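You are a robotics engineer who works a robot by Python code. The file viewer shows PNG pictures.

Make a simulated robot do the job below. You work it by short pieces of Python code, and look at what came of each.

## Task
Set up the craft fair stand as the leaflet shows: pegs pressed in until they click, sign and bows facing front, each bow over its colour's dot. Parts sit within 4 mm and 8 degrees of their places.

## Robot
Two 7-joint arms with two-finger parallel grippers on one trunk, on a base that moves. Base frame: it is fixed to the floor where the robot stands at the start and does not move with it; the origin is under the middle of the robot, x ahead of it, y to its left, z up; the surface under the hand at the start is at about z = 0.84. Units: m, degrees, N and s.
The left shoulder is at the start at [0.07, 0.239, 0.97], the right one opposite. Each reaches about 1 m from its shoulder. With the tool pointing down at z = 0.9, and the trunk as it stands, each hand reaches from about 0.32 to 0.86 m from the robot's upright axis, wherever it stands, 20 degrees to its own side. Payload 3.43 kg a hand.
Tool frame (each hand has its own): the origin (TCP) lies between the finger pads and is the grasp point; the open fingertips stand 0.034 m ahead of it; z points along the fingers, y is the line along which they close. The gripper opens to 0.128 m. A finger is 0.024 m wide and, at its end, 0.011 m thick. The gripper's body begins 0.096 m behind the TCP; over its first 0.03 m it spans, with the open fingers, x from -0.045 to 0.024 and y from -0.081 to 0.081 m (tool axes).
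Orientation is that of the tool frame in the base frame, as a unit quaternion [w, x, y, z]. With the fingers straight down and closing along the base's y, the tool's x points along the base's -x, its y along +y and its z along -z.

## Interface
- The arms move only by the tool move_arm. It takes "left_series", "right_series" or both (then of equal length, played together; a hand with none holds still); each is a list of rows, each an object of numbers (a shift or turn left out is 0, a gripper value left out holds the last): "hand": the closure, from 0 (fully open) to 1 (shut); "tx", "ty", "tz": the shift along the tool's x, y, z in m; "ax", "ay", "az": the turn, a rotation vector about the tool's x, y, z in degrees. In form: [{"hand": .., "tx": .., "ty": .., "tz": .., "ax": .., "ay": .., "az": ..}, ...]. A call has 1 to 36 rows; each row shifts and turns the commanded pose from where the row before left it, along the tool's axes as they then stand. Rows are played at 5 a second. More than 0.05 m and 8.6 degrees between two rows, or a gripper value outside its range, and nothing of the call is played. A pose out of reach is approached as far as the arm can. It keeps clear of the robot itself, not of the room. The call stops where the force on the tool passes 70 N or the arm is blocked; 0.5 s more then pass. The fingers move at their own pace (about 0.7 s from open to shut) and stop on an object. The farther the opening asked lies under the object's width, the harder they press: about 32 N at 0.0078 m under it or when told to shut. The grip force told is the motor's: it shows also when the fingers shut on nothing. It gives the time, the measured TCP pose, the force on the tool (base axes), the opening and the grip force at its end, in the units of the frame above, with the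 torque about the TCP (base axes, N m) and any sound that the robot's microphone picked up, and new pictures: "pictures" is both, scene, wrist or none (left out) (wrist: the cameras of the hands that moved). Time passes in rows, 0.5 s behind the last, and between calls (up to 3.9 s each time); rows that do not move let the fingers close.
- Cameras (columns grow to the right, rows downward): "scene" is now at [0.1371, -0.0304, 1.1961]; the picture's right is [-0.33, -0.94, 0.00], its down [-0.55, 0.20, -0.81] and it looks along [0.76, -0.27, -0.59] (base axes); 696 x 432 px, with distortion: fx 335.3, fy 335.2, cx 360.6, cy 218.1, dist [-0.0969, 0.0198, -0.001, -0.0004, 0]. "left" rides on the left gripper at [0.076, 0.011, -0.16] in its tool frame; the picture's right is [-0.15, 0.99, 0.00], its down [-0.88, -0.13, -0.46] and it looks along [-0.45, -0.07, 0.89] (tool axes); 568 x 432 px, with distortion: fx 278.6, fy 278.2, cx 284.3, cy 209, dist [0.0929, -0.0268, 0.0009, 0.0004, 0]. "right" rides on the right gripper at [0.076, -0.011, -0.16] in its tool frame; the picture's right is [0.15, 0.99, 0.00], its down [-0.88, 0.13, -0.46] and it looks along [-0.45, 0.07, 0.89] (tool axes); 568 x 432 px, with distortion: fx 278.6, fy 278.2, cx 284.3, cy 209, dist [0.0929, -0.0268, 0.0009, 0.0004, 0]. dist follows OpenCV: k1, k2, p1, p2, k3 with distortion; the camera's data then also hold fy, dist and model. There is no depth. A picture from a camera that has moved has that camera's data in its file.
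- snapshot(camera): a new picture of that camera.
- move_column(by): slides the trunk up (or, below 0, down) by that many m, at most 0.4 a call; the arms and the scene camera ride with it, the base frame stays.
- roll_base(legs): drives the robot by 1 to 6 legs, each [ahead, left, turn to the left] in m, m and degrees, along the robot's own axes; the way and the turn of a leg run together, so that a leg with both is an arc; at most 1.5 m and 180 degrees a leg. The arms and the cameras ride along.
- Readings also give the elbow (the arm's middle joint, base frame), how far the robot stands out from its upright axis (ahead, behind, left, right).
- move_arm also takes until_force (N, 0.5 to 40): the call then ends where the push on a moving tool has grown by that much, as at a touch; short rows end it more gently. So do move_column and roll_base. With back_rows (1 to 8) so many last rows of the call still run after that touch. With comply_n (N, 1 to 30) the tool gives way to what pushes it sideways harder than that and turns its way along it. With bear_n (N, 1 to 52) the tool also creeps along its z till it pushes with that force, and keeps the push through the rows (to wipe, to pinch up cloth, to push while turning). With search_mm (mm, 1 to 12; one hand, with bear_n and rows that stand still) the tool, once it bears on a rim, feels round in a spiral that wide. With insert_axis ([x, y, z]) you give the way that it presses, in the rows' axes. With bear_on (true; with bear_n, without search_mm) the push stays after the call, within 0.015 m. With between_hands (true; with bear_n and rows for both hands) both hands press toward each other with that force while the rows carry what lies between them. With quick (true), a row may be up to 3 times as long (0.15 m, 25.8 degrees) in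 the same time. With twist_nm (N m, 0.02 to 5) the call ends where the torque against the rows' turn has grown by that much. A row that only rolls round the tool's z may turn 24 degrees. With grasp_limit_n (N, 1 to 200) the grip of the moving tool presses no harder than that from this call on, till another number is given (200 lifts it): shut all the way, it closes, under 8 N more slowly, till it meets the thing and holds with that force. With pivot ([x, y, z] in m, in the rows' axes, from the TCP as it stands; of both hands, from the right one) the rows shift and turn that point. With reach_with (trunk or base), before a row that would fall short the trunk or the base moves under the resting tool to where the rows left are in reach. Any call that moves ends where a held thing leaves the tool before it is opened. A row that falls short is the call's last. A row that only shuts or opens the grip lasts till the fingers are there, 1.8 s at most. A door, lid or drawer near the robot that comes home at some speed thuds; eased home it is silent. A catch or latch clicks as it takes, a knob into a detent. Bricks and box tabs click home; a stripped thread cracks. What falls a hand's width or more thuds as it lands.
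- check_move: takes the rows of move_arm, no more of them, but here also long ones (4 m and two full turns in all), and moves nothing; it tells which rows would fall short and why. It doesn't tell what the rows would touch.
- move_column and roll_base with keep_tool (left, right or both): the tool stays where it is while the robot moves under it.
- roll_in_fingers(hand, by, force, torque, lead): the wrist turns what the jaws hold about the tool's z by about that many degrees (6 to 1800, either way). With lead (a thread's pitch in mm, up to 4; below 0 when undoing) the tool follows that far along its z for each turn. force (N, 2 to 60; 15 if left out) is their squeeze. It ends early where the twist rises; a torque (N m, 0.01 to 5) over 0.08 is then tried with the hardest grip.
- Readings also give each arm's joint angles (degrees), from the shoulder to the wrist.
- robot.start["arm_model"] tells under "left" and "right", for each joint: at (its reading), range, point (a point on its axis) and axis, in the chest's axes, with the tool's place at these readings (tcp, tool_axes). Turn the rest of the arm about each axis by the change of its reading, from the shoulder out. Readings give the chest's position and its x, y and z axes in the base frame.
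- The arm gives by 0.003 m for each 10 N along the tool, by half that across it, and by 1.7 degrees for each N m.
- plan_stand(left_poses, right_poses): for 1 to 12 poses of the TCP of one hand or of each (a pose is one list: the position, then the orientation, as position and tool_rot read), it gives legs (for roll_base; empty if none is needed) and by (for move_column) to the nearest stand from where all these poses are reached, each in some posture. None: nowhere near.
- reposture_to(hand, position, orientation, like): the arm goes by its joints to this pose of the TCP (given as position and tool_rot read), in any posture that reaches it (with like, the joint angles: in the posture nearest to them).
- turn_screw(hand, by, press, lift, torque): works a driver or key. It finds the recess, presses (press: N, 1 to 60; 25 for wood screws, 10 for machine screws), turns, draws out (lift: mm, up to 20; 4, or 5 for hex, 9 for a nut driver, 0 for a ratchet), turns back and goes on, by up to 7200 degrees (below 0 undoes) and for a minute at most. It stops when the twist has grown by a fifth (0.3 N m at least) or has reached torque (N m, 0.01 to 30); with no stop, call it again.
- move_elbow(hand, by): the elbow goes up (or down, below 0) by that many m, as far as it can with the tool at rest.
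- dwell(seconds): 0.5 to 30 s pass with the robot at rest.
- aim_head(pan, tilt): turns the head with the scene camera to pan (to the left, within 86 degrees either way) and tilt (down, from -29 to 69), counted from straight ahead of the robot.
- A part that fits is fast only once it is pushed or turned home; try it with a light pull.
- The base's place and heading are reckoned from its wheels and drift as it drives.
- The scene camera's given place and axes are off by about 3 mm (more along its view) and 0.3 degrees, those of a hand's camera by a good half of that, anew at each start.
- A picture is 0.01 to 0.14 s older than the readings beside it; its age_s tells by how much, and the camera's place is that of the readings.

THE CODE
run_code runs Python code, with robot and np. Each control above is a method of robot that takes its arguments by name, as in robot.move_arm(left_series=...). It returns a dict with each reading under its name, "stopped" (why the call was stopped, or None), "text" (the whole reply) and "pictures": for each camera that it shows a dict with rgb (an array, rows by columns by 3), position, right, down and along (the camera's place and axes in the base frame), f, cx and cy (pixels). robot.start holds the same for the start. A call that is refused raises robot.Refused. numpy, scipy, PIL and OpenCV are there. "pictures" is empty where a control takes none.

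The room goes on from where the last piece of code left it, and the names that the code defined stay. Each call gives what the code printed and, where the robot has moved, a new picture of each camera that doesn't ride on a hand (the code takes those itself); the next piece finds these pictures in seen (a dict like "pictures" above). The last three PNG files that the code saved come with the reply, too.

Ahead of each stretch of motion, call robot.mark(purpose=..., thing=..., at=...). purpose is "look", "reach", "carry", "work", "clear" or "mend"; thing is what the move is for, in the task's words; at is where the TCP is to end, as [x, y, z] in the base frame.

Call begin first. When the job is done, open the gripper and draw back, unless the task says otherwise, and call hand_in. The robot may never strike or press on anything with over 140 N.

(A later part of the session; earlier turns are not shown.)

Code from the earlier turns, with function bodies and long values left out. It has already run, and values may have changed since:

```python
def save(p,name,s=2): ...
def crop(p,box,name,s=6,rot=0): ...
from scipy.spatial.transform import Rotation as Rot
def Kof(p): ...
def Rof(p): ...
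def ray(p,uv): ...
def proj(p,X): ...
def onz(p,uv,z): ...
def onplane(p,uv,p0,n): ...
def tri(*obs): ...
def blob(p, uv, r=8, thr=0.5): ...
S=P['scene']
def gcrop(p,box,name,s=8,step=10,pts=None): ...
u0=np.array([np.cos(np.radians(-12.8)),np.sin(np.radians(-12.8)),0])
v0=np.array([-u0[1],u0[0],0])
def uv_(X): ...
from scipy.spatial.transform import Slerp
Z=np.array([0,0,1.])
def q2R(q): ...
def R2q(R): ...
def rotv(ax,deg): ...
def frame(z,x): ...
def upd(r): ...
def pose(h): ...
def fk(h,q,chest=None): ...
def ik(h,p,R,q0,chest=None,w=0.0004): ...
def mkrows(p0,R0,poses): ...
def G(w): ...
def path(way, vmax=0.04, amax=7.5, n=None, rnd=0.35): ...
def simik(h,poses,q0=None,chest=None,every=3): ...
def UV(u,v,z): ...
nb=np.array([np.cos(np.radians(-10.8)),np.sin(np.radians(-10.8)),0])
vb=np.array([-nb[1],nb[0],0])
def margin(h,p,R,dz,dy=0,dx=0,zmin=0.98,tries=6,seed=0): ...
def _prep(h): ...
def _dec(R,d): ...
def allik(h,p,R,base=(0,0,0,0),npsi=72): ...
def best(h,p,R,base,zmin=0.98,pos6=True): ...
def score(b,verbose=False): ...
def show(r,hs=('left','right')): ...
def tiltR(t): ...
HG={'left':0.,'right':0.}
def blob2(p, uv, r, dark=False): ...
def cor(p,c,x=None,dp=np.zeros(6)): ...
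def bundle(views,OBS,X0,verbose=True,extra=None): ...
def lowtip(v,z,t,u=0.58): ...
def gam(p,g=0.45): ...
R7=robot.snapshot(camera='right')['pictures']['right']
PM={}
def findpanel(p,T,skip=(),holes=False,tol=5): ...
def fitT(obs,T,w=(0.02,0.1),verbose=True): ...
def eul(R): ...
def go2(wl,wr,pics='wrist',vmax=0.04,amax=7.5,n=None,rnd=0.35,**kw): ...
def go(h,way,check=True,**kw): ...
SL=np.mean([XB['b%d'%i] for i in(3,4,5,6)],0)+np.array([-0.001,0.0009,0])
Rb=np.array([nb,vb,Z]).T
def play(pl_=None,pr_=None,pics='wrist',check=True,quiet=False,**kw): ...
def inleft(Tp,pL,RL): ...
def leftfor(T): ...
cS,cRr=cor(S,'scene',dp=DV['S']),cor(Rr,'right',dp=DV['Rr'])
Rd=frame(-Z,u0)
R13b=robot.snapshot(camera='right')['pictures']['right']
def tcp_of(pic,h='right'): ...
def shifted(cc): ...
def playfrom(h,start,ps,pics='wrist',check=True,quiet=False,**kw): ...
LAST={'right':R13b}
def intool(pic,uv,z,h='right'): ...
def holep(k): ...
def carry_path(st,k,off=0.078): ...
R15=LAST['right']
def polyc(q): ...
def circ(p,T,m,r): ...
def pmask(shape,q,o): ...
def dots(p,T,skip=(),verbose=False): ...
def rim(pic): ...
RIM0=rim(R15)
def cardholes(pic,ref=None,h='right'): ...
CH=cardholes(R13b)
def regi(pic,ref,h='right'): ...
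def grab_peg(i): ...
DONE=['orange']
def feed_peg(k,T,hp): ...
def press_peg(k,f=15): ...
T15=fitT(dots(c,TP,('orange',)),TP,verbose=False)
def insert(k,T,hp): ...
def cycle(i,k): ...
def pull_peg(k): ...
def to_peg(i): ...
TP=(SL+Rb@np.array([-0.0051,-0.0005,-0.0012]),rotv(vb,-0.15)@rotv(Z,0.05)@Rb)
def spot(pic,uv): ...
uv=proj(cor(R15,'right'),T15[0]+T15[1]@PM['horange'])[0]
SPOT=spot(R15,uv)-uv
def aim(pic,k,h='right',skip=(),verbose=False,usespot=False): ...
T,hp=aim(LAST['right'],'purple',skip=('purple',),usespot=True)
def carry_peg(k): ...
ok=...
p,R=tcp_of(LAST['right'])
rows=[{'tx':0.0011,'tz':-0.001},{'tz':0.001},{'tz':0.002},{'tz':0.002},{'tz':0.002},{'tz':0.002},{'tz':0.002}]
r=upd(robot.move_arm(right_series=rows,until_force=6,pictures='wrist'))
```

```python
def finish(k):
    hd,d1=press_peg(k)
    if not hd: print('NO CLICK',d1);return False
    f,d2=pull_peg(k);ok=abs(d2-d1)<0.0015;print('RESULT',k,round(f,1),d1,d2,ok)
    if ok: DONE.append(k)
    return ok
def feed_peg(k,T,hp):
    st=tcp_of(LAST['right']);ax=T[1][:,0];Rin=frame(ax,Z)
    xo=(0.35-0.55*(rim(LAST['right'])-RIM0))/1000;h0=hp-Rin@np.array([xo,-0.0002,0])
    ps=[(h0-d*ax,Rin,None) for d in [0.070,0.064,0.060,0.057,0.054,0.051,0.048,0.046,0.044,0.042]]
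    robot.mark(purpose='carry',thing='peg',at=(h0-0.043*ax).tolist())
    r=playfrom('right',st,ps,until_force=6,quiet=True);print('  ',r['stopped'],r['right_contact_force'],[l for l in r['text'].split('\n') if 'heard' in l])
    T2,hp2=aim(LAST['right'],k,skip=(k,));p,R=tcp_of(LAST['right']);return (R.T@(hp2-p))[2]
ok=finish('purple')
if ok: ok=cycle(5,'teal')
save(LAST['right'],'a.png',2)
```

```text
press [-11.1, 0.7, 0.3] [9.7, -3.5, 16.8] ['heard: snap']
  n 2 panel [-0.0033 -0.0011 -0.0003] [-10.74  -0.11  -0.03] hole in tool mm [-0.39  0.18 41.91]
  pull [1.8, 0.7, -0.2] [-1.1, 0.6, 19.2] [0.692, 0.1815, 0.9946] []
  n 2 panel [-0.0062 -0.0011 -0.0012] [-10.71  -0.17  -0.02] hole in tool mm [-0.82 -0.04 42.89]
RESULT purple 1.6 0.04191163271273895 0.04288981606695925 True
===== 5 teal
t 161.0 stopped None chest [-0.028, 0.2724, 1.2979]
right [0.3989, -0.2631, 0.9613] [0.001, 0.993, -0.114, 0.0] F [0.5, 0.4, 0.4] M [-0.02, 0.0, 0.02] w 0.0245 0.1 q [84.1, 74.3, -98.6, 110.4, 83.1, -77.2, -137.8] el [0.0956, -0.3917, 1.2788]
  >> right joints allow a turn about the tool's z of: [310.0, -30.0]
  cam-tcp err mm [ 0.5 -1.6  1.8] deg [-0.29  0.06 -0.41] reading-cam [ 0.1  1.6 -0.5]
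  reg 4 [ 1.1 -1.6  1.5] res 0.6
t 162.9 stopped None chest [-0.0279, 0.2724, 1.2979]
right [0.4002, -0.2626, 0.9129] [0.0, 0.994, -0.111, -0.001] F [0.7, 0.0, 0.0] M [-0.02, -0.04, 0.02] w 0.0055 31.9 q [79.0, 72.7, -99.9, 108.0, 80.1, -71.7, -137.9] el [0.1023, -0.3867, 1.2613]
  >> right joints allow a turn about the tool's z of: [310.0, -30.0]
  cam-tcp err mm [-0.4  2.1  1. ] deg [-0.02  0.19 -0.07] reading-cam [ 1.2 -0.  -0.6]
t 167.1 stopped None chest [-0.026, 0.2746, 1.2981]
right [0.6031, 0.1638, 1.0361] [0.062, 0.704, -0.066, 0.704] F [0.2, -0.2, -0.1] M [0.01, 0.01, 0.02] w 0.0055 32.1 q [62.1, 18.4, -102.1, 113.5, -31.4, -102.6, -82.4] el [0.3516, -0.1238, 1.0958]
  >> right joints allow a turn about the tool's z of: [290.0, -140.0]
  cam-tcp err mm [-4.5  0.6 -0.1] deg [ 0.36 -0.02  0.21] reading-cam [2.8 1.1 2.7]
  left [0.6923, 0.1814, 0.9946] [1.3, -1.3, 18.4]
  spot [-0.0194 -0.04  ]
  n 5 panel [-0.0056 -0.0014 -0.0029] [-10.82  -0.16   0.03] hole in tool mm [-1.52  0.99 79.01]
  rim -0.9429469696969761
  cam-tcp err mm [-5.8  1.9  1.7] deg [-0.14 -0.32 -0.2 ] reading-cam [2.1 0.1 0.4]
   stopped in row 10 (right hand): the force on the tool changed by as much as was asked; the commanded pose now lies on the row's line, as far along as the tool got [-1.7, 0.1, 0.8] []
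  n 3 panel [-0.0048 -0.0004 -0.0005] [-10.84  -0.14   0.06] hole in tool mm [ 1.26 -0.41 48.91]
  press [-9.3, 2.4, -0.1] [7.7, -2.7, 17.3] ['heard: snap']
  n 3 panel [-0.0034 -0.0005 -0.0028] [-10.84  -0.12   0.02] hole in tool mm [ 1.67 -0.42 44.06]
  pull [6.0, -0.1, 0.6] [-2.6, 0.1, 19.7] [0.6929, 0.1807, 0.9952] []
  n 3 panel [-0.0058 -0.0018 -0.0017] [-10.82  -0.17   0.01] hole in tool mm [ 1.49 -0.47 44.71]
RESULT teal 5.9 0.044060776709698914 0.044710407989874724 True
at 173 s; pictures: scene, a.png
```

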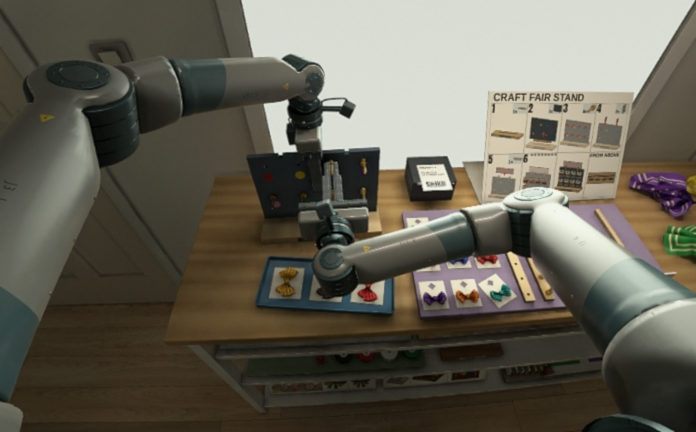

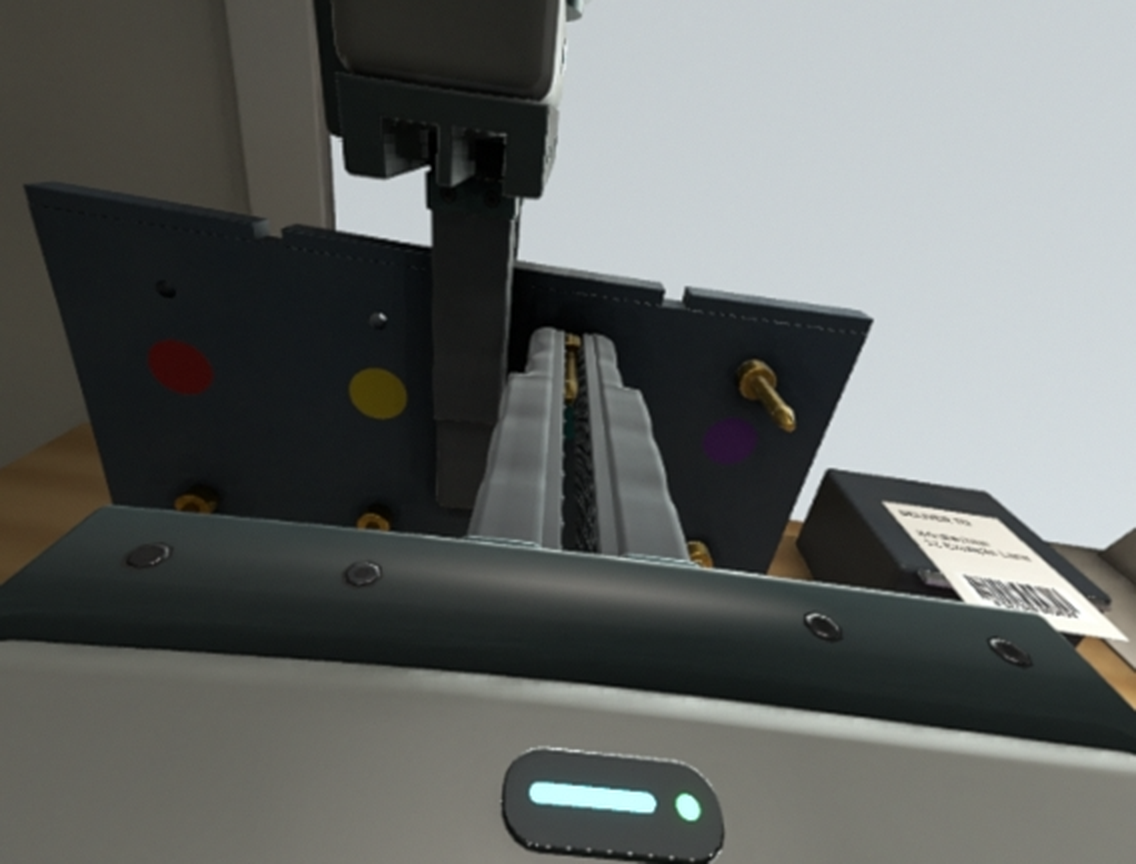

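```python
ok=cycle(6,'yellow')
if ok: ok=cycle(7,'red')
save(LAST['right'],'a.png',2)
```

```text
===== 6 yellow
t 178.4 stopped None chest [-0.0289, 0.2737, 1.2989]
right [0.3593, -0.2545, 0.962] [-0.002, 0.994, -0.11, -0.001] F [-0.1, 0.2, 0.3] M [0.04, 0.04, 0.01] w 0.0243 0.0 q [71.6, 78.8, -85.3, 117.1, 80.8, -79.7, -136.3] el [0.0578, -0.3937, 1.2622]
  >> right joints allow a turn about the tool's z of: [300.0, -30.0]
  cam-tcp err mm [0.7 0.3 3.4] deg [0.14 0.07 0.07] reading-cam [-0.7 -0.6 -1.4]
  reg 2 [1.7 0.3 3.2] res 0.2
t 180.2 stopped None chest [-0.0271, 0.2732, 1.2987]
right [0.3605, -0.2533, 0.9118] [0.001, 0.994, -0.109, 0.0] F [-0.6, -0.6, -0.2] M [-0.01, 0.01, 0.01] w 0.0054 32.1 q [69.1, 76.8, -90.1, 114.7, 76.5, -73.6, -135.4] el [0.068, -0.394, 1.2531]
  >> right joints allow a turn about the tool's z of: [310.0, -30.0]
  cam-tcp err mm [-1.   1.2 -1.1] deg [-0.11  0.02  0.11] reading-cam [ 0.5 -0.5 -1.3]
t 185.1 stopped None chest [-0.0269, 0.2756, 1.2992]
right [0.6218, 0.2316, 1.0315] [0.066, 0.705, -0.069, 0.703] F [0.2, -0.8, 0.1] M [0.0, 0.01, 0.01] w 0.0054 32.1 q [60.0, 9.1, -99.2, 104.4, -31.3, -102.1, -84.7] el [0.3635, -0.0589, 1.0817]
  >> right joints allow a turn about the tool's z of: [250.0, -140.0]
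  cam-tcp err mm [ 1.4 -0.6 -3.2] deg [ 0.28  0.04 -0.14] reading-cam [ 2.1 -0.7  1.2]
  left [0.6925, 0.1817, 0.9946] [1.0, 0.2, 18.5]
  spot [-0.0348 -0.0096]
  n 5 panel [-0.0045  0.0002 -0.0014] [-10.74  -0.14   0.07] hole in tool mm [ 3.16 -0.99 74.12]
  rim 1.8814234234234277
  cam-tcp err mm [-6.6  0.8  0.9] deg [-0.27 -0.02 -0.24] reading-cam [ 1.3 -0.3  0.5]
   stopped in row 10 (right hand): the force on the tool changed by as much as was asked; the commanded pose now lies on the row's line, as far along as the tool got [-2.1, -0.5, -1.8] []
  n 3 panel [-0.0052 -0.0004 -0.0011] [-10.77  -0.15   0.08] hole in tool mm [-1.32 -0.15 47.91]
  press [-8.8, 1.1, -1.2] [9.2, -5.0, 17.6] ['heard: snap']
  n 3 panel [-0.0041 -0.001  -0.0009] [-10.73  -0.13   0.06] hole in tool mm [-1.25 -0.1  42.96]
  pull [3.9, 1.1, -2.7] [-1.8, 0.4, 19.9] [0.6917, 0.1812, 0.9951] []
  n 3 panel [-0.0061 -0.0005 -0.0011] [-10.76  -0.17   0.11] hole in tool mm [-1.46 -0.23 43.59]
RESULT yellow 3.6 0.04296319670015893 0.04358754817483638 True
===== 7 red
t 196.5 stopped None chest [-0.0283, 0.2733, 1.2978]
right [0.3226, -0.2464, 0.9611] [0.0, 0.994, -0.111, 0.0] F [-0.2, 1.0, 0.6] M [0.0, -0.03, -0.04] w 0.0244 0.0 q [58.1, 82.5, -72.7, 123.5, 78.3, -80.4, -133.7] el [0.028, -0.3974, 1.2622]
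  >> right joints allow a turn about the tool's z of: [300.0, -30.0]
  cam-tcp err mm [ 2.9 -0.4  1.4] deg [-0.14 -0.09 -0.16] reading-cam [-0.6 -0.6 -0.3]
  reg 2 [ 2.2 -0.2  1.9] res 0.27
t 198.6 stopped None chest [-0.0282, 0.2732, 1.2978]
right [0.3221, -0.2449, 0.9121] [-0.001, 0.994, -0.107, 0.0] F [0.9, -0.2, 0.2] M [-0.01, 0.03, 0.02] w 0.0054 32.0 q [53.7, 80.6, -75.0, 120.9, 74.0, -75.2, -134.0] el [0.0318, -0.3961, 1.2483]
  >> right joints allow a turn about the tool's z of: [300.0, -30.0]
  cam-tcp err mm [ 0.2 -0.8  1.1] deg [0.07 0.06 0.43] reading-cam [-0.6  1.4 -1.9]
t 204.0 stopped None chest [-0.0276, 0.2757, 1.2985]
right [0.6329, 0.3029, 1.0329] [0.068, 0.704, -0.064, 0.704] F [-0.5, -0.3, 0.4] M [0.0, 0.01, -0.01] w 0.0054 32.3 q [57.1, -0.1, -95.4, 94.7, -33.1, -100.0, -88.4] el [0.3644, 0.0114, 1.0677]
  >> right joints allow a turn about the tool's z of: [190.0, -140.0]
  cam-tcp err mm [-0.6  0.4 -1. ] deg [-0.15  0.06  0.05] reading-cam [ 1.8 -1.1  0.4]
  left [0.6945, 0.1815, 0.9947] [1.0, -1.0, 18.8]
  spot [ 0.3632 -0.1857]
  n 5 panel [-0.005   0.0003 -0.0015] [-10.76  -0.14   0.06] hole in tool mm [ 0.85 -0.25 75.88]
  rim 0.656312236286908
  cam-tcp err mm [-12.6   1.4  -0.3] deg [ 0.14 -0.33 -0.18] reading-cam [ 2.1 -1.   1.1]
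   stopped in row 8 (right hand): the force on the tool changed by as much as was asked; the commanded pose now lies on the row's line, as far along as the tool got [-2.6, -0.1, 0.3] []
  n 3 panel [-0.0059 -0.0005 -0.0007] [-10.74  -0.17   0.04] hole in tool mm [ 0.67 -0.63 53.64]
NOT IN 0.05363602129390232
at 206 s; pictures: scene, a.png
```

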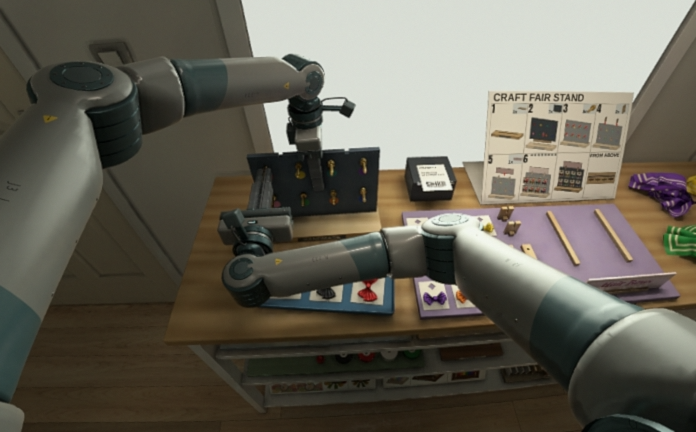

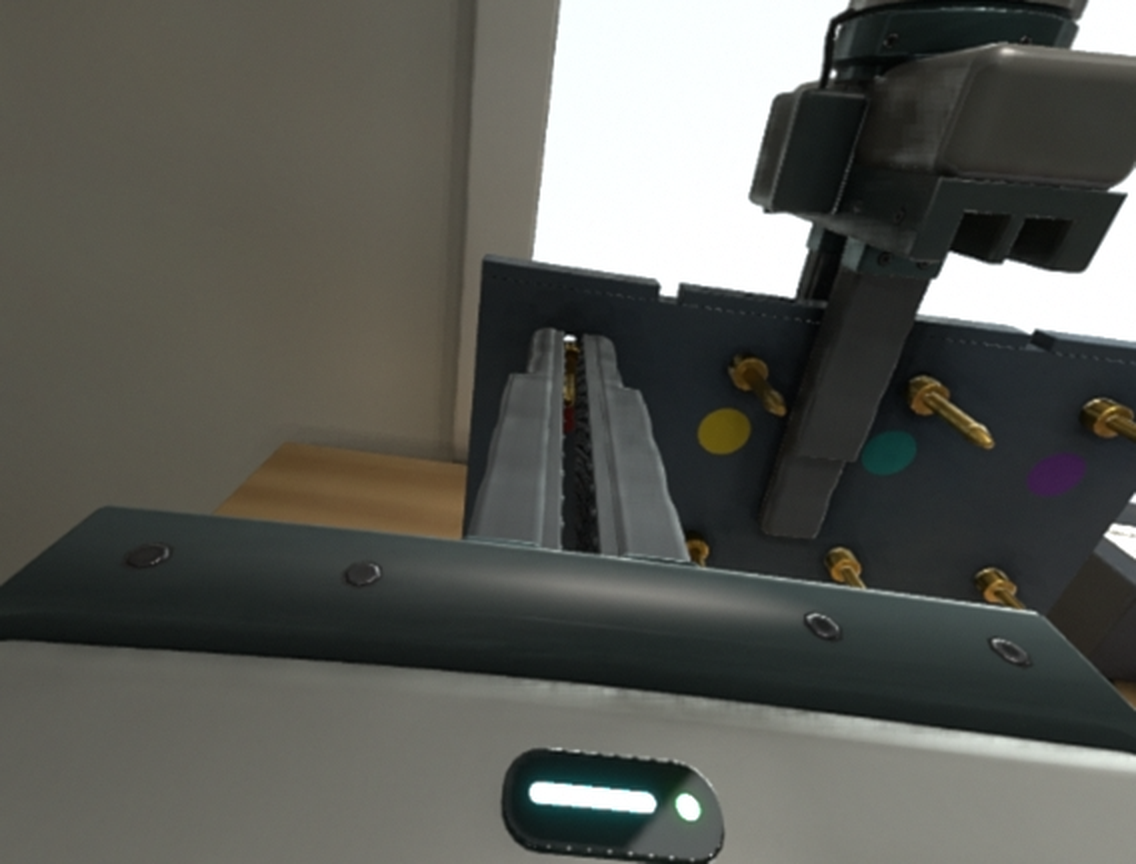

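```python
p,R=tcp_of(LAST['right']);robot.mark(purpose='mend',thing='peg',at=(p+0.006*R[:,2]).tolist())
rows=[{'tx':0.0009,'ty':-0.0004,'tz':-0.0015},{'tz':0.0015},{'tz':0.002},{'tz':0.002},{'tz':0.002},{'tz':0.002},{'tz':0.002}]
r=upd(robot.move_arm(right_series=rows,until_force=6,pictures='wrist'));LAST['right']=r['pictures']['right'];show(r,('right',))
T2,hp2=aim(LAST['right'],'red',skip=('red',));p,R=tcp_of(LAST['right'])
if (R.T@(hp2-p))[2]<0.0512: ok=finish('red')
print(DONE)
```

```text
t 208.3 stopped stopped in row 7 (right hand): the force on the tool changed by as much as was asked; the commanded pose now lies on the row's line, as far along as the tool got chest [-0.0276, 0.2756, 1.2985]
right [0.6591, 0.2992, 1.0349] [0.068, 0.701, -0.069, 0.707] F [-2.2, 0.7, 0.6] M [-0.03, -0.05, -0.02] w 0.0054 32.0 q [57.8, -0.1, -94.1, 90.8, -32.6, -96.1, -87.0] el [0.3714, 0.0135, 1.068]
  >> right joints allow a turn about the tool's z of: [190.0, -140.0]
  >> stopped in row 7 (right hand): the force on the tool changed by as much as was asked; the commanded pose now lies on the row's line, as far along as the tool got
  n 3 panel [-0.0052  0.0003 -0.0004] [-10.76  -0.15   0.07] hole in tool mm [-0.2  -0.58 48.44]
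  press [-10.7, 0.7, 1.2] [7.3, -4.5, 17.6] ['heard: snap']
  n 3 panel [-0.0051  0.0008 -0.0017] [-10.75  -0.15   0.07] hole in tool mm [ 0.02 -0.72 43.2 ]
  pull [2.6, -1.1, 1.5] [-0.7, -0.1, 18.7] [0.6911, 0.1812, 0.9954] []
  n 3 panel [-0.0058  0.0004 -0.0002] [-10.75  -0.17   0.  ] hole in tool mm [-0.   -0.82 43.8 ]
RESULT red 2.8 0.043200948199509356 0.043799015084146575 True
['orange', 'blue', 'green', 'pink', 'purple', 'teal', 'yellow', 'red']
at 211 s; pictures: scene
```

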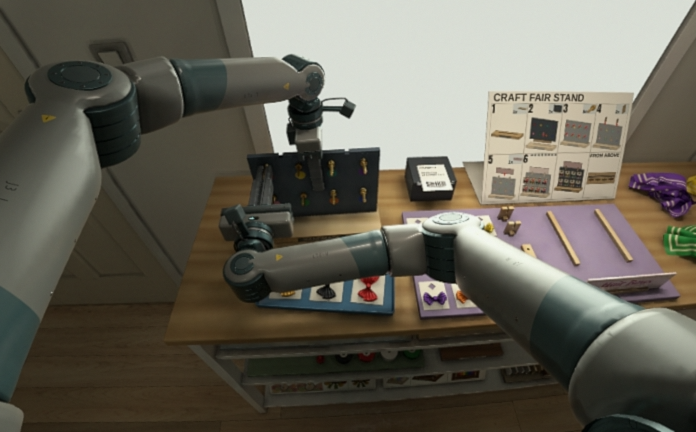

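```python
c13=cor(R13b,'right')
gcrop(gam(R13b,1.6),(292,0,378,115),'a.png',12)
gcrop(gam(S,0.7),(398,188,440,242),'b.png',22,step=5)
gcrop(gam(R7,1.0),(385,100,435,155),'c.png',20,step=5)
```

```text
at 211 s; pictures: a.png, b.png, c.png
```

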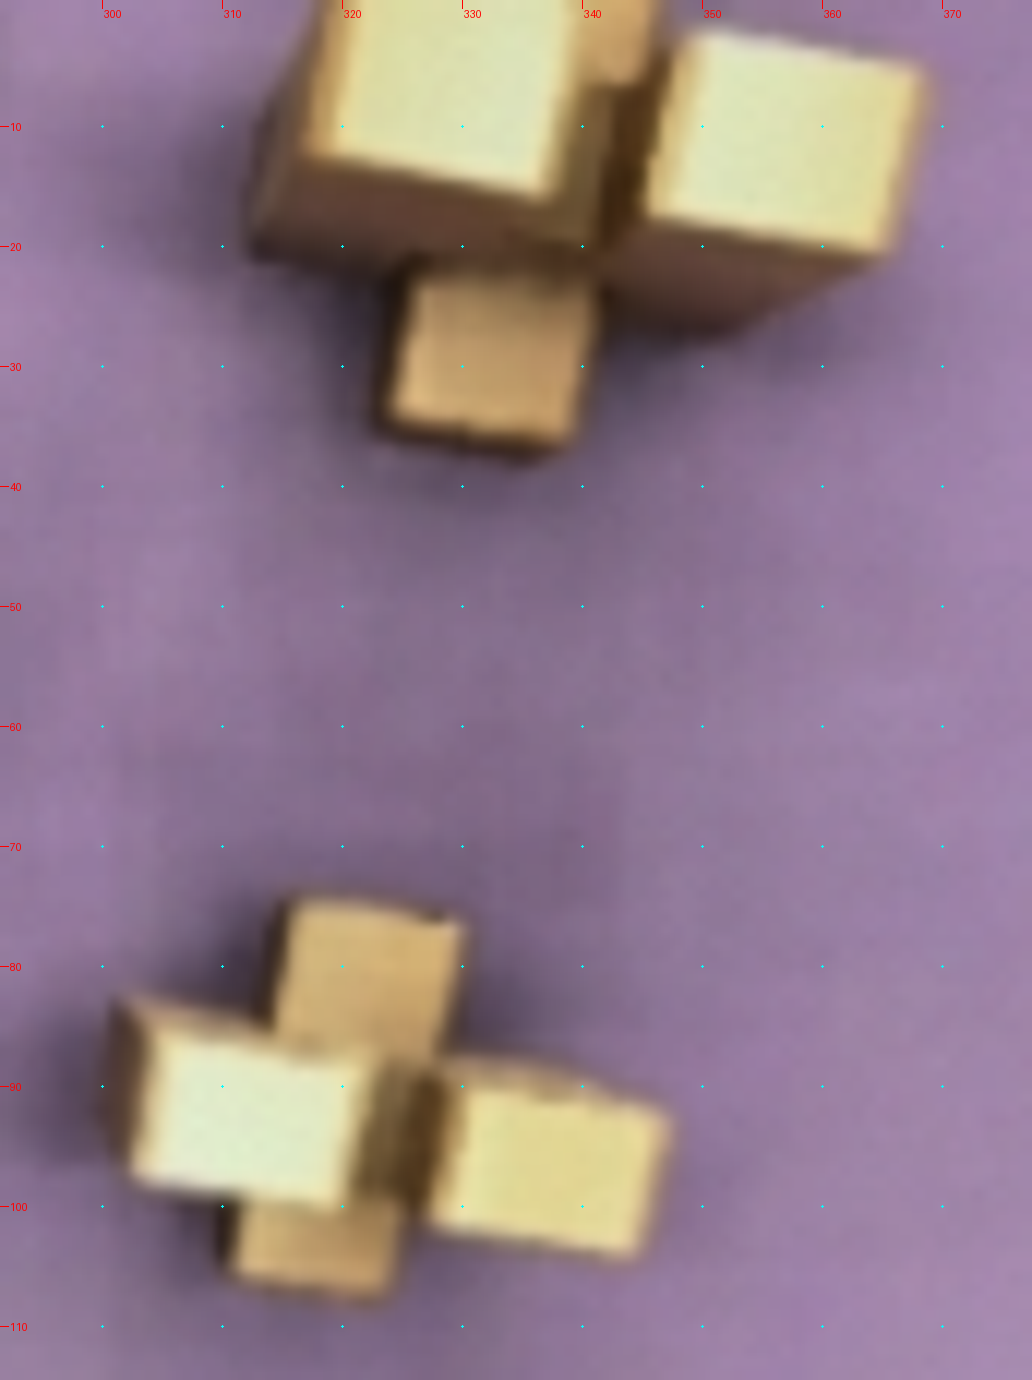

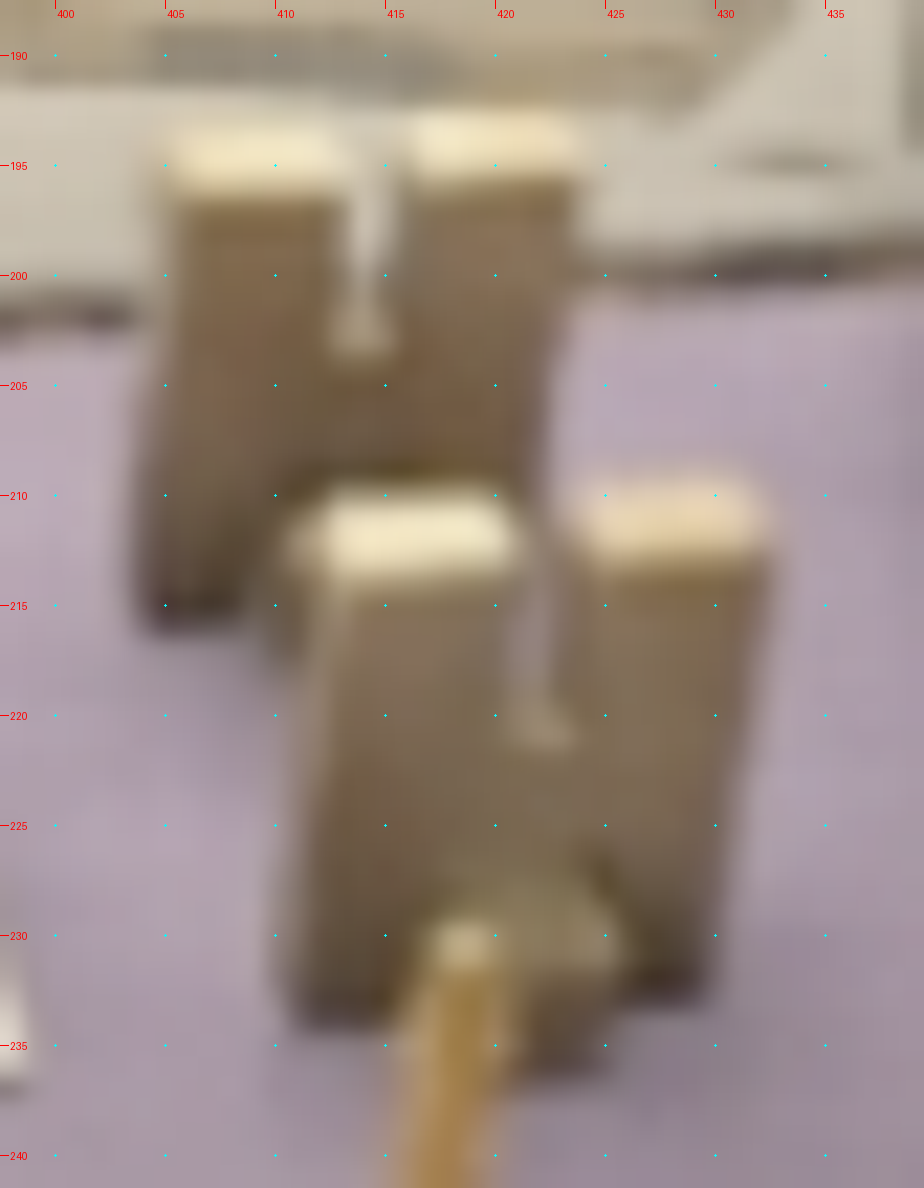

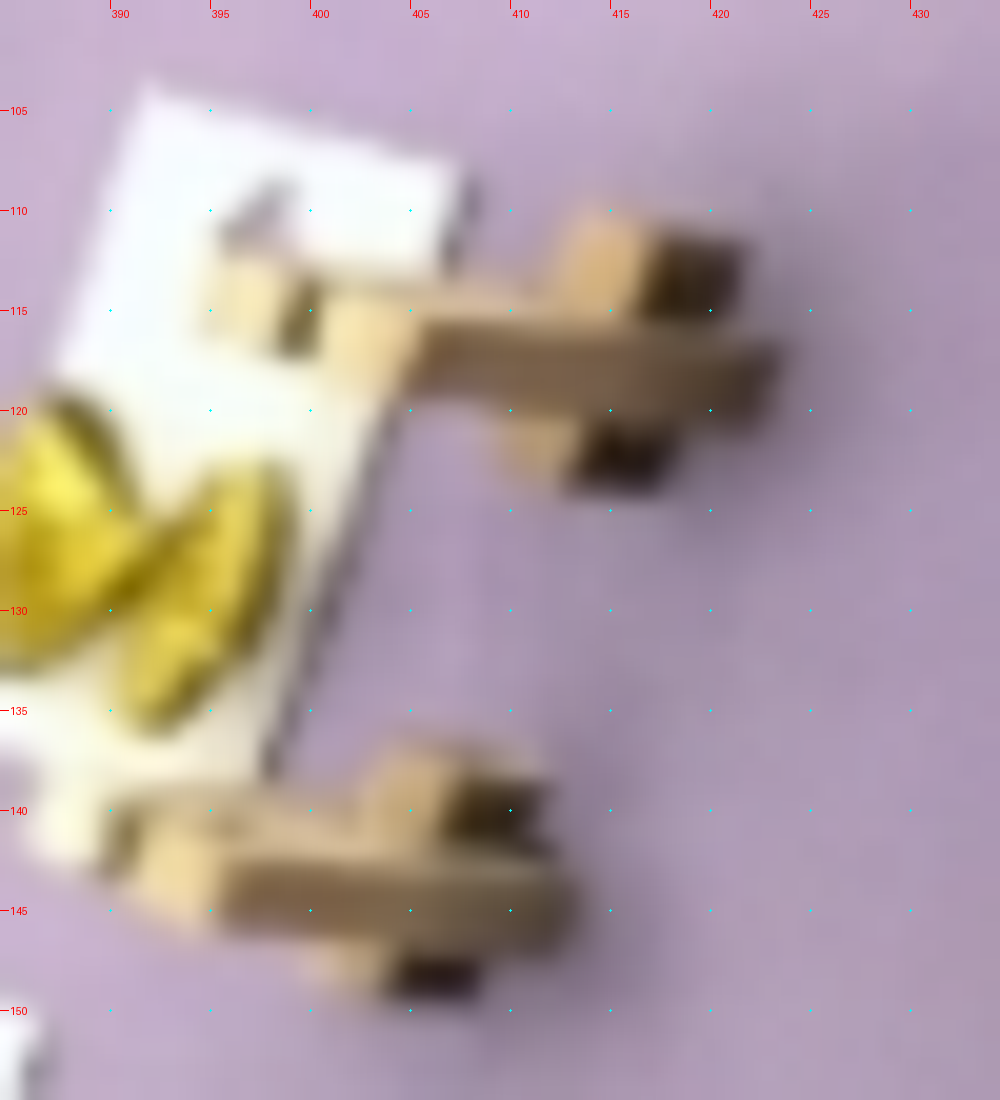

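```python
sS=shifted(cS);sS['position']=sS['position']-0.0008*v0
for nm,a,b in[('near L',(416.4,211.8),(312.5,92.8)),('near R',(428,211.1),(337.3,97)),('far L',(409.3,194.9),(328.5,6)),('far R',(419.8,194),(357,11.3))]:
    X,e=tri((sS,a),(c13,b));print(nm,uv_(X),e)
for a in[(303.7,85),(302.5,98),(322.3,87.7),(320,100.3),(330,89.7),(327.5,101.3),(347.3,92),(344.5,104.3),(317,12.3),(337.5,16),(345.5,17),(365.3,20.7),(368.7,5.5),(349,2.3)]: print(a,uv_(onz(c13,a,0.899)))
for a in[(315.7,74.3),(330,76.5),(311,105.5),(323.7,107.5)]: print('stub',uv_(onz(c13,a,0.87)))
for nm,a in[('top',(416.4,213.6)),('slot bottom',(422.3,221.6)),('foot L',(411,234.4)),('foot R',(429.6,233.3)),('stub top',(424,226.5))]: print(nm,uv_(onplane(sS,a,0.5425*u0,u0)))
```

```text
near L [ 0.547  -0.1359  0.8989] [0.0003, 0.0003]
near R [ 0.5468 -0.1544  0.8988] [0.0003, 0.0003]
far L [ 0.5967 -0.1363  0.8986] [0.0002, 0.0002]
far R [ 0.5966 -0.1545  0.8991] [0.0001, 0.0001]
(303.7, 85) [ 0.551 -0.129  0.899]
(302.5, 98) [ 0.5425 -0.1297  0.899 ]
(322.3, 87.7) [ 0.5512 -0.1425  0.899 ]
(320, 100.3) [ 0.5429 -0.1426  0.899 ]
(330, 89.7) [ 0.5507 -0.1482  0.899 ]
(327.5, 101.3) [ 0.543  -0.1482  0.899 ]
(347.3, 92) [ 0.551  -0.1609  0.899 ]
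(344.5, 104.3) [ 0.5427 -0.1611  0.899 ]
(317, 12.3) [ 0.5926 -0.1296  0.899 ]
(337.5, 16) [ 0.5926 -0.143   0.899 ]
(345.5, 17) [ 0.5928 -0.1482  0.899 ]
(365.3, 20.7) [ 0.5927 -0.1612  0.899 ]
(368.7, 5.5) [ 0.6003 -0.161   0.899 ]
(349, 2.3) [ 0.6002 -0.1484  0.899 ]
stub [ 0.5583 -0.1392  0.87  ]
stub [ 0.5584 -0.1508  0.87  ]
stub [ 0.5353 -0.1401  0.87  ]
stub [ 0.5353 -0.1509  0.87  ]
top [ 0.5425 -0.1344  0.8988]
slot bottom [ 0.5425 -0.1455  0.8825]
foot L [ 0.5425 -0.1296  0.8585]
foot R [ 0.5425 -0.1605  0.8577]
stub top [ 0.5425 -0.1494  0.8725]
at 211 s; pictures: none, as the robot has not moved
```

```python
CLIP=[UV(0.5468,-0.1452,0.899),UV(0.5966,-0.1454,0.899)]
st=tcp_of(LAST['right']);p,R=st;tg=CLIP[0]+0.055*Z;back=p-0.06*R[:,2];mid=0.5*back+0.5*tg-0.02*nb;mid[2]=1.03
psR=[(p,R,G(0.013)),(p,R,G(0.013))]+path([(p,R,G(0.013)),(back,R,G(0.013)),(mid,rotv(vb,45)@R,G(0.04)),(tg+0.02*Z,Rd,G(0.05)),(tg,Rd,G(0.05))],rnd=0.4)
pL,RL=pose('left');Rpark=frame(-0.93*vb+0.25*nb-0.1*Z,Z);ppark=SL+0.30*vb-0.09*nb;ppark[2]=1.08
upL=pL-0.125*RL[:,2];midL=0.5*(upL+ppark);midL[2]=1.135
sl=Slerp([0,1],Rot.from_matrix([RL,Rpark]))
psL=[(pL,RL,G(0.03)),(pL,RL,G(0.036))]+path([(pL,RL,G(0.036)),(upL,RL,G(0.04)),(midL,sl(0.5).as_matrix(),G(0.06)),(ppark,Rpark,G(0.09))],rnd=0.3)
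print(len(psL),len(psR))
rows=dict(right_series=mkrows(p,R,psR),left_series=mkrows(pL,RL,psL));n=max(len(psL),len(psR))
for k in rows: rows[k]+=[{'tz':0.}]*(n-len(rows[k]))
t=robot.check_move(**rows)['text'];print(t)
if 'every row' in t:
    robot.mark(purpose='reach',thing='clip',at=tg.tolist())
    r=upd(robot.move_arm(**rows,pictures='both'));HG['left']=G(0.09);HG['right']=G(0.05);show(r)
    LAST['right']=r['pictures']['right'];L6=r['pictures']['left'];save(L6,'a.png',3)
    d=regi(LAST['right'],CH);c=cor(LAST['right'],'right')
    gcrop(LAST['right'],(220,70,400,230),'b.png',7,pts=proj(c,[x+d+a*0.004*u0+b*0.016*v0 for x in CLIP for a in(1,-1) for b in(1,-1)]))
```

```text
18 21
every row is in reach
t 217.3 stopped None chest [-0.0257, 0.2752, 1.3001]
left [0.6594, 0.4935, 1.0651] [0.459, 0.544, -0.502, 0.491] F [-0.2, -0.3, -0.5] M [0.01, -0.03, 0.01] w 0.0899 0.0 q [54.1, 59.3, -66.1, 76.3, -15.6, 62.7, -100.0] el [0.3234, 0.8247, 1.1702]
right [0.4988, -0.2644, 0.9546] [0.0, 0.994, -0.11, -0.001] F [0.2, -0.8, -0.1] M [0.03, 0.0, 0.04] w 0.0503 0.1 q [58.5, 59.6, -60.4, 92.6, 74.8, -92.4, -146.7] el [0.1697, -0.3524, 1.1876]
  >> left joints allow a turn about the tool's z of: [90.0, -300.0]
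  >> right joints allow a turn about the tool's z of: [330.0, -20.0]
  reg 4 [ 0.6 -0.3  0.9] res 0.32
at 217 s; pictures: scene, a.png, b.png
```

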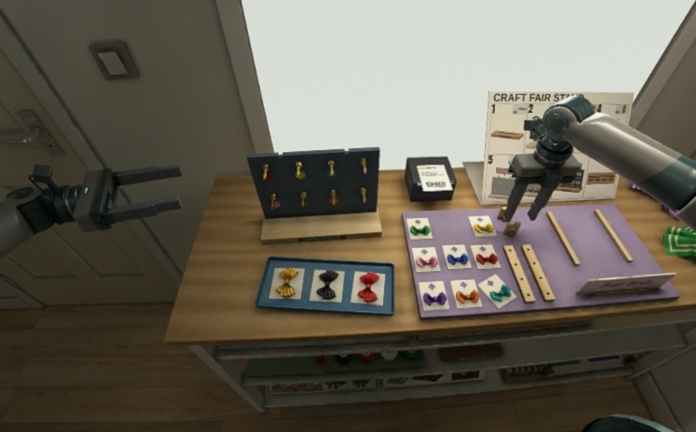

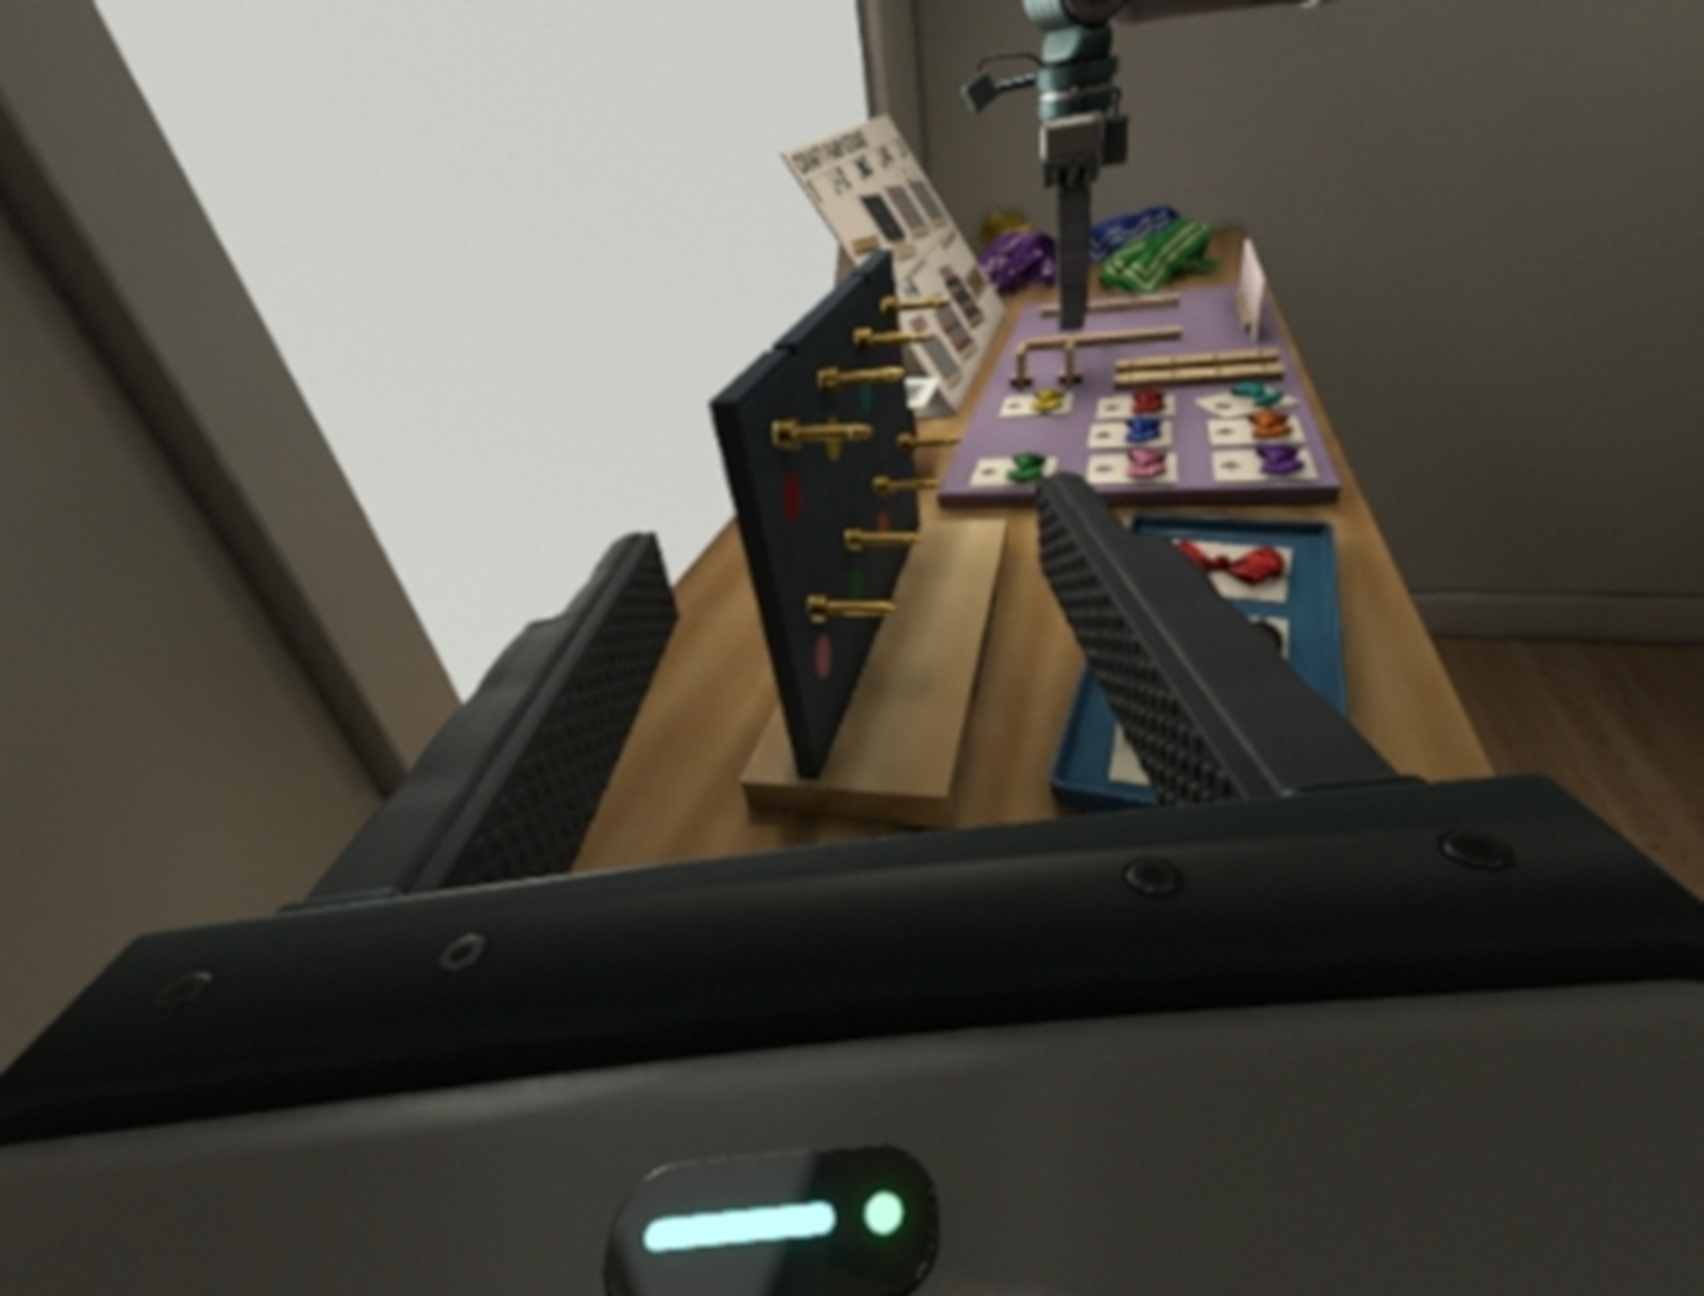

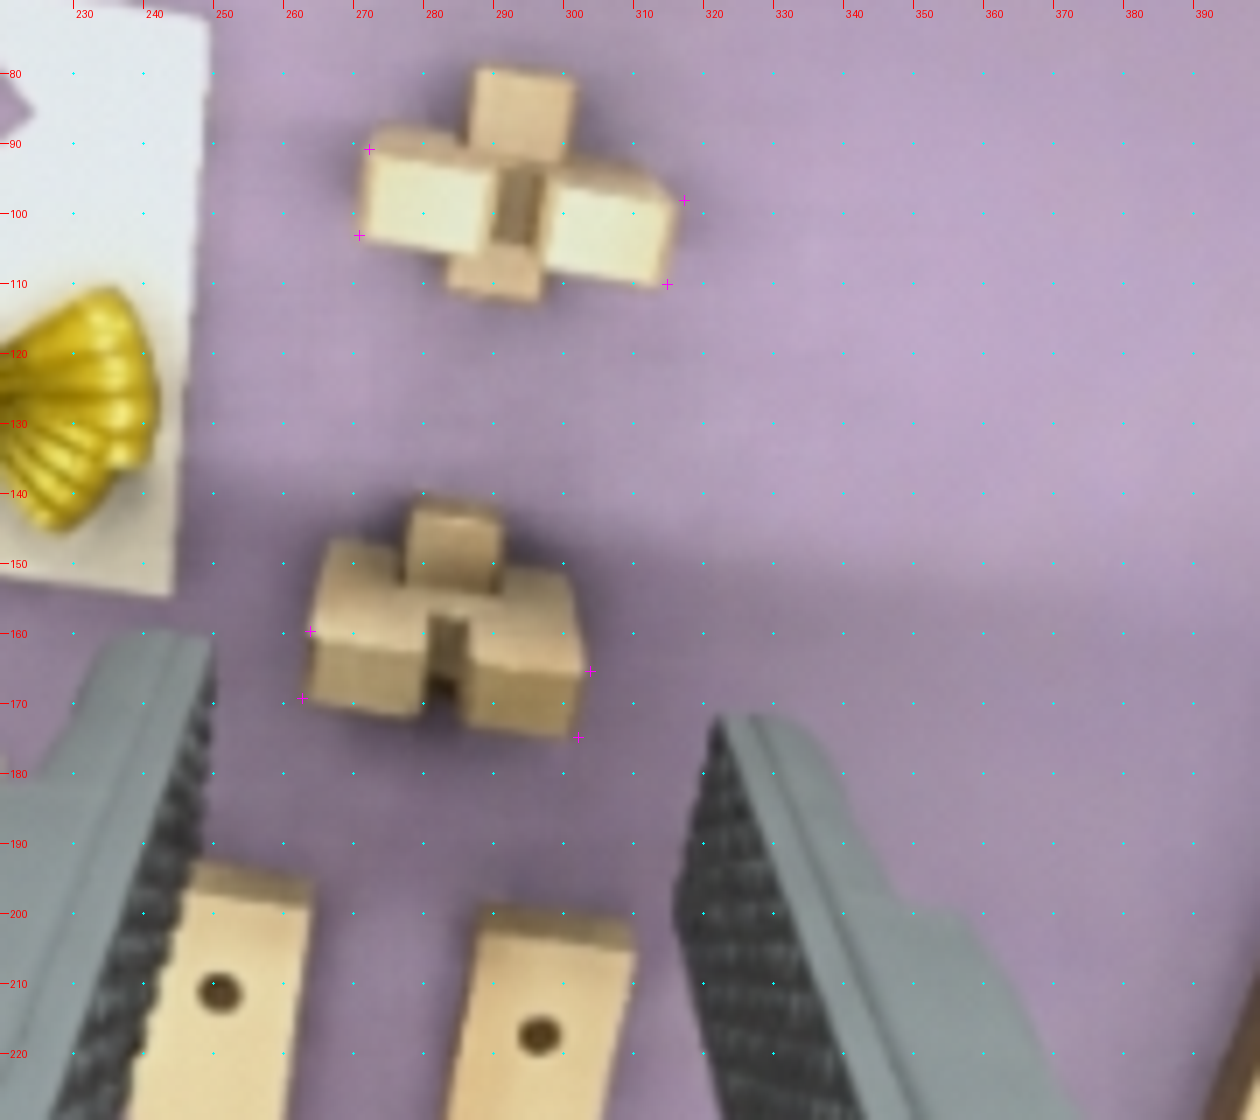

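```python
Rc=frame(-Z,-vb)
def grab_clip(i):
    d=regi(LAST['right'],CH);st=tcp_of(LAST['right']);tg=CLIP[i]+d+0.014*Z
    robot.mark(purpose='reach',thing='clip',at=tg.tolist())
    ps=path([(st[0],st[1],HG['right']),(tg+0.025*Z,Rd,G(0.046)),(tg,Rd,G(0.044))],n=5)
    r=playfrom('right',st,ps+[(tg,Rd,G(0.044)),(tg,Rd,1.0)])
    assert 0.028<r['right_width']<0.034 and r['stopped'] is None
def carry_clip(a):
    st=tcp_of(LAST['right']);tg=TP[0]+TP[1]@np.array([0.006,a,0.2])+0.069*Z;up=st[0]+0.05*Z
    mid=0.55*up+0.45*tg;mid[2]=1.14
    ps=path([(st[0],st[1],1),(up,st[1],1),(mid,rotv(Z,-45)@Rd,1),(tg+0.025*Z,Rc,1),(tg,Rc,1)],rnd=0.45)
    robot.mark(purpose='carry',thing='clip',at=tg.tolist())
    return playfrom('right',st,ps,pics='both')
grab_clip(0);RG=LAST['right'];gcrop(RG,(235,125,335,225),'c.png',10)
r=carry_clip(0.072);save(LAST['right'],'a.png',2);gcrop(gam(LAST['right'],0.7),(235,110,335,215),'b.png',12)
```

```text
reg 4 [ 0.6 -0.3  0.9] res 0.32
t 219.4 stopped None chest [-0.0257, 0.2752, 1.3001]
right [0.504, -0.2616, 0.915] [0.001, 0.994, -0.11, 0.0] F [0.5, 0.2, 0.0] M [0.0, -0.02, 0.01] w 0.0308 32.5 q [55.7, 58.1, -61.3, 90.0, 72.5, -88.5, -147.6] el [0.1701, -0.3466, 1.1734]
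  >> right joints allow a turn about the tool's z of: [330.0, -20.0]
  cam-tcp err mm [1.4 1.5 1.8] deg [-0.1   0.04  0.01] reading-cam [ 1.   0.  -0.7]
t 224.4 stopped None chest [-0.0243, 0.2781, 1.3019]
right [0.706, 0.2529, 1.1299] [0.001, -0.639, 0.769, 0.003] F [-0.7, 0.0, -0.4] M [0.0, -0.01, 0.02] w 0.0308 32.1 q [91.1, -5.8, -77.3, 46.0, 82.0, -99.4, -36.1] el [0.4324, 0.0446, 1.3179]
  >> right joints allow a turn about the tool's z of: [210.0, -130.0]
  cam-tcp err mm [ 0.7 -0.2  1.1] deg [0.27 0.1  0.09] reading-cam [ 0.8  0.  -1.7]
at 224 s; pictures: scene, c.png, a.png, b.png
```

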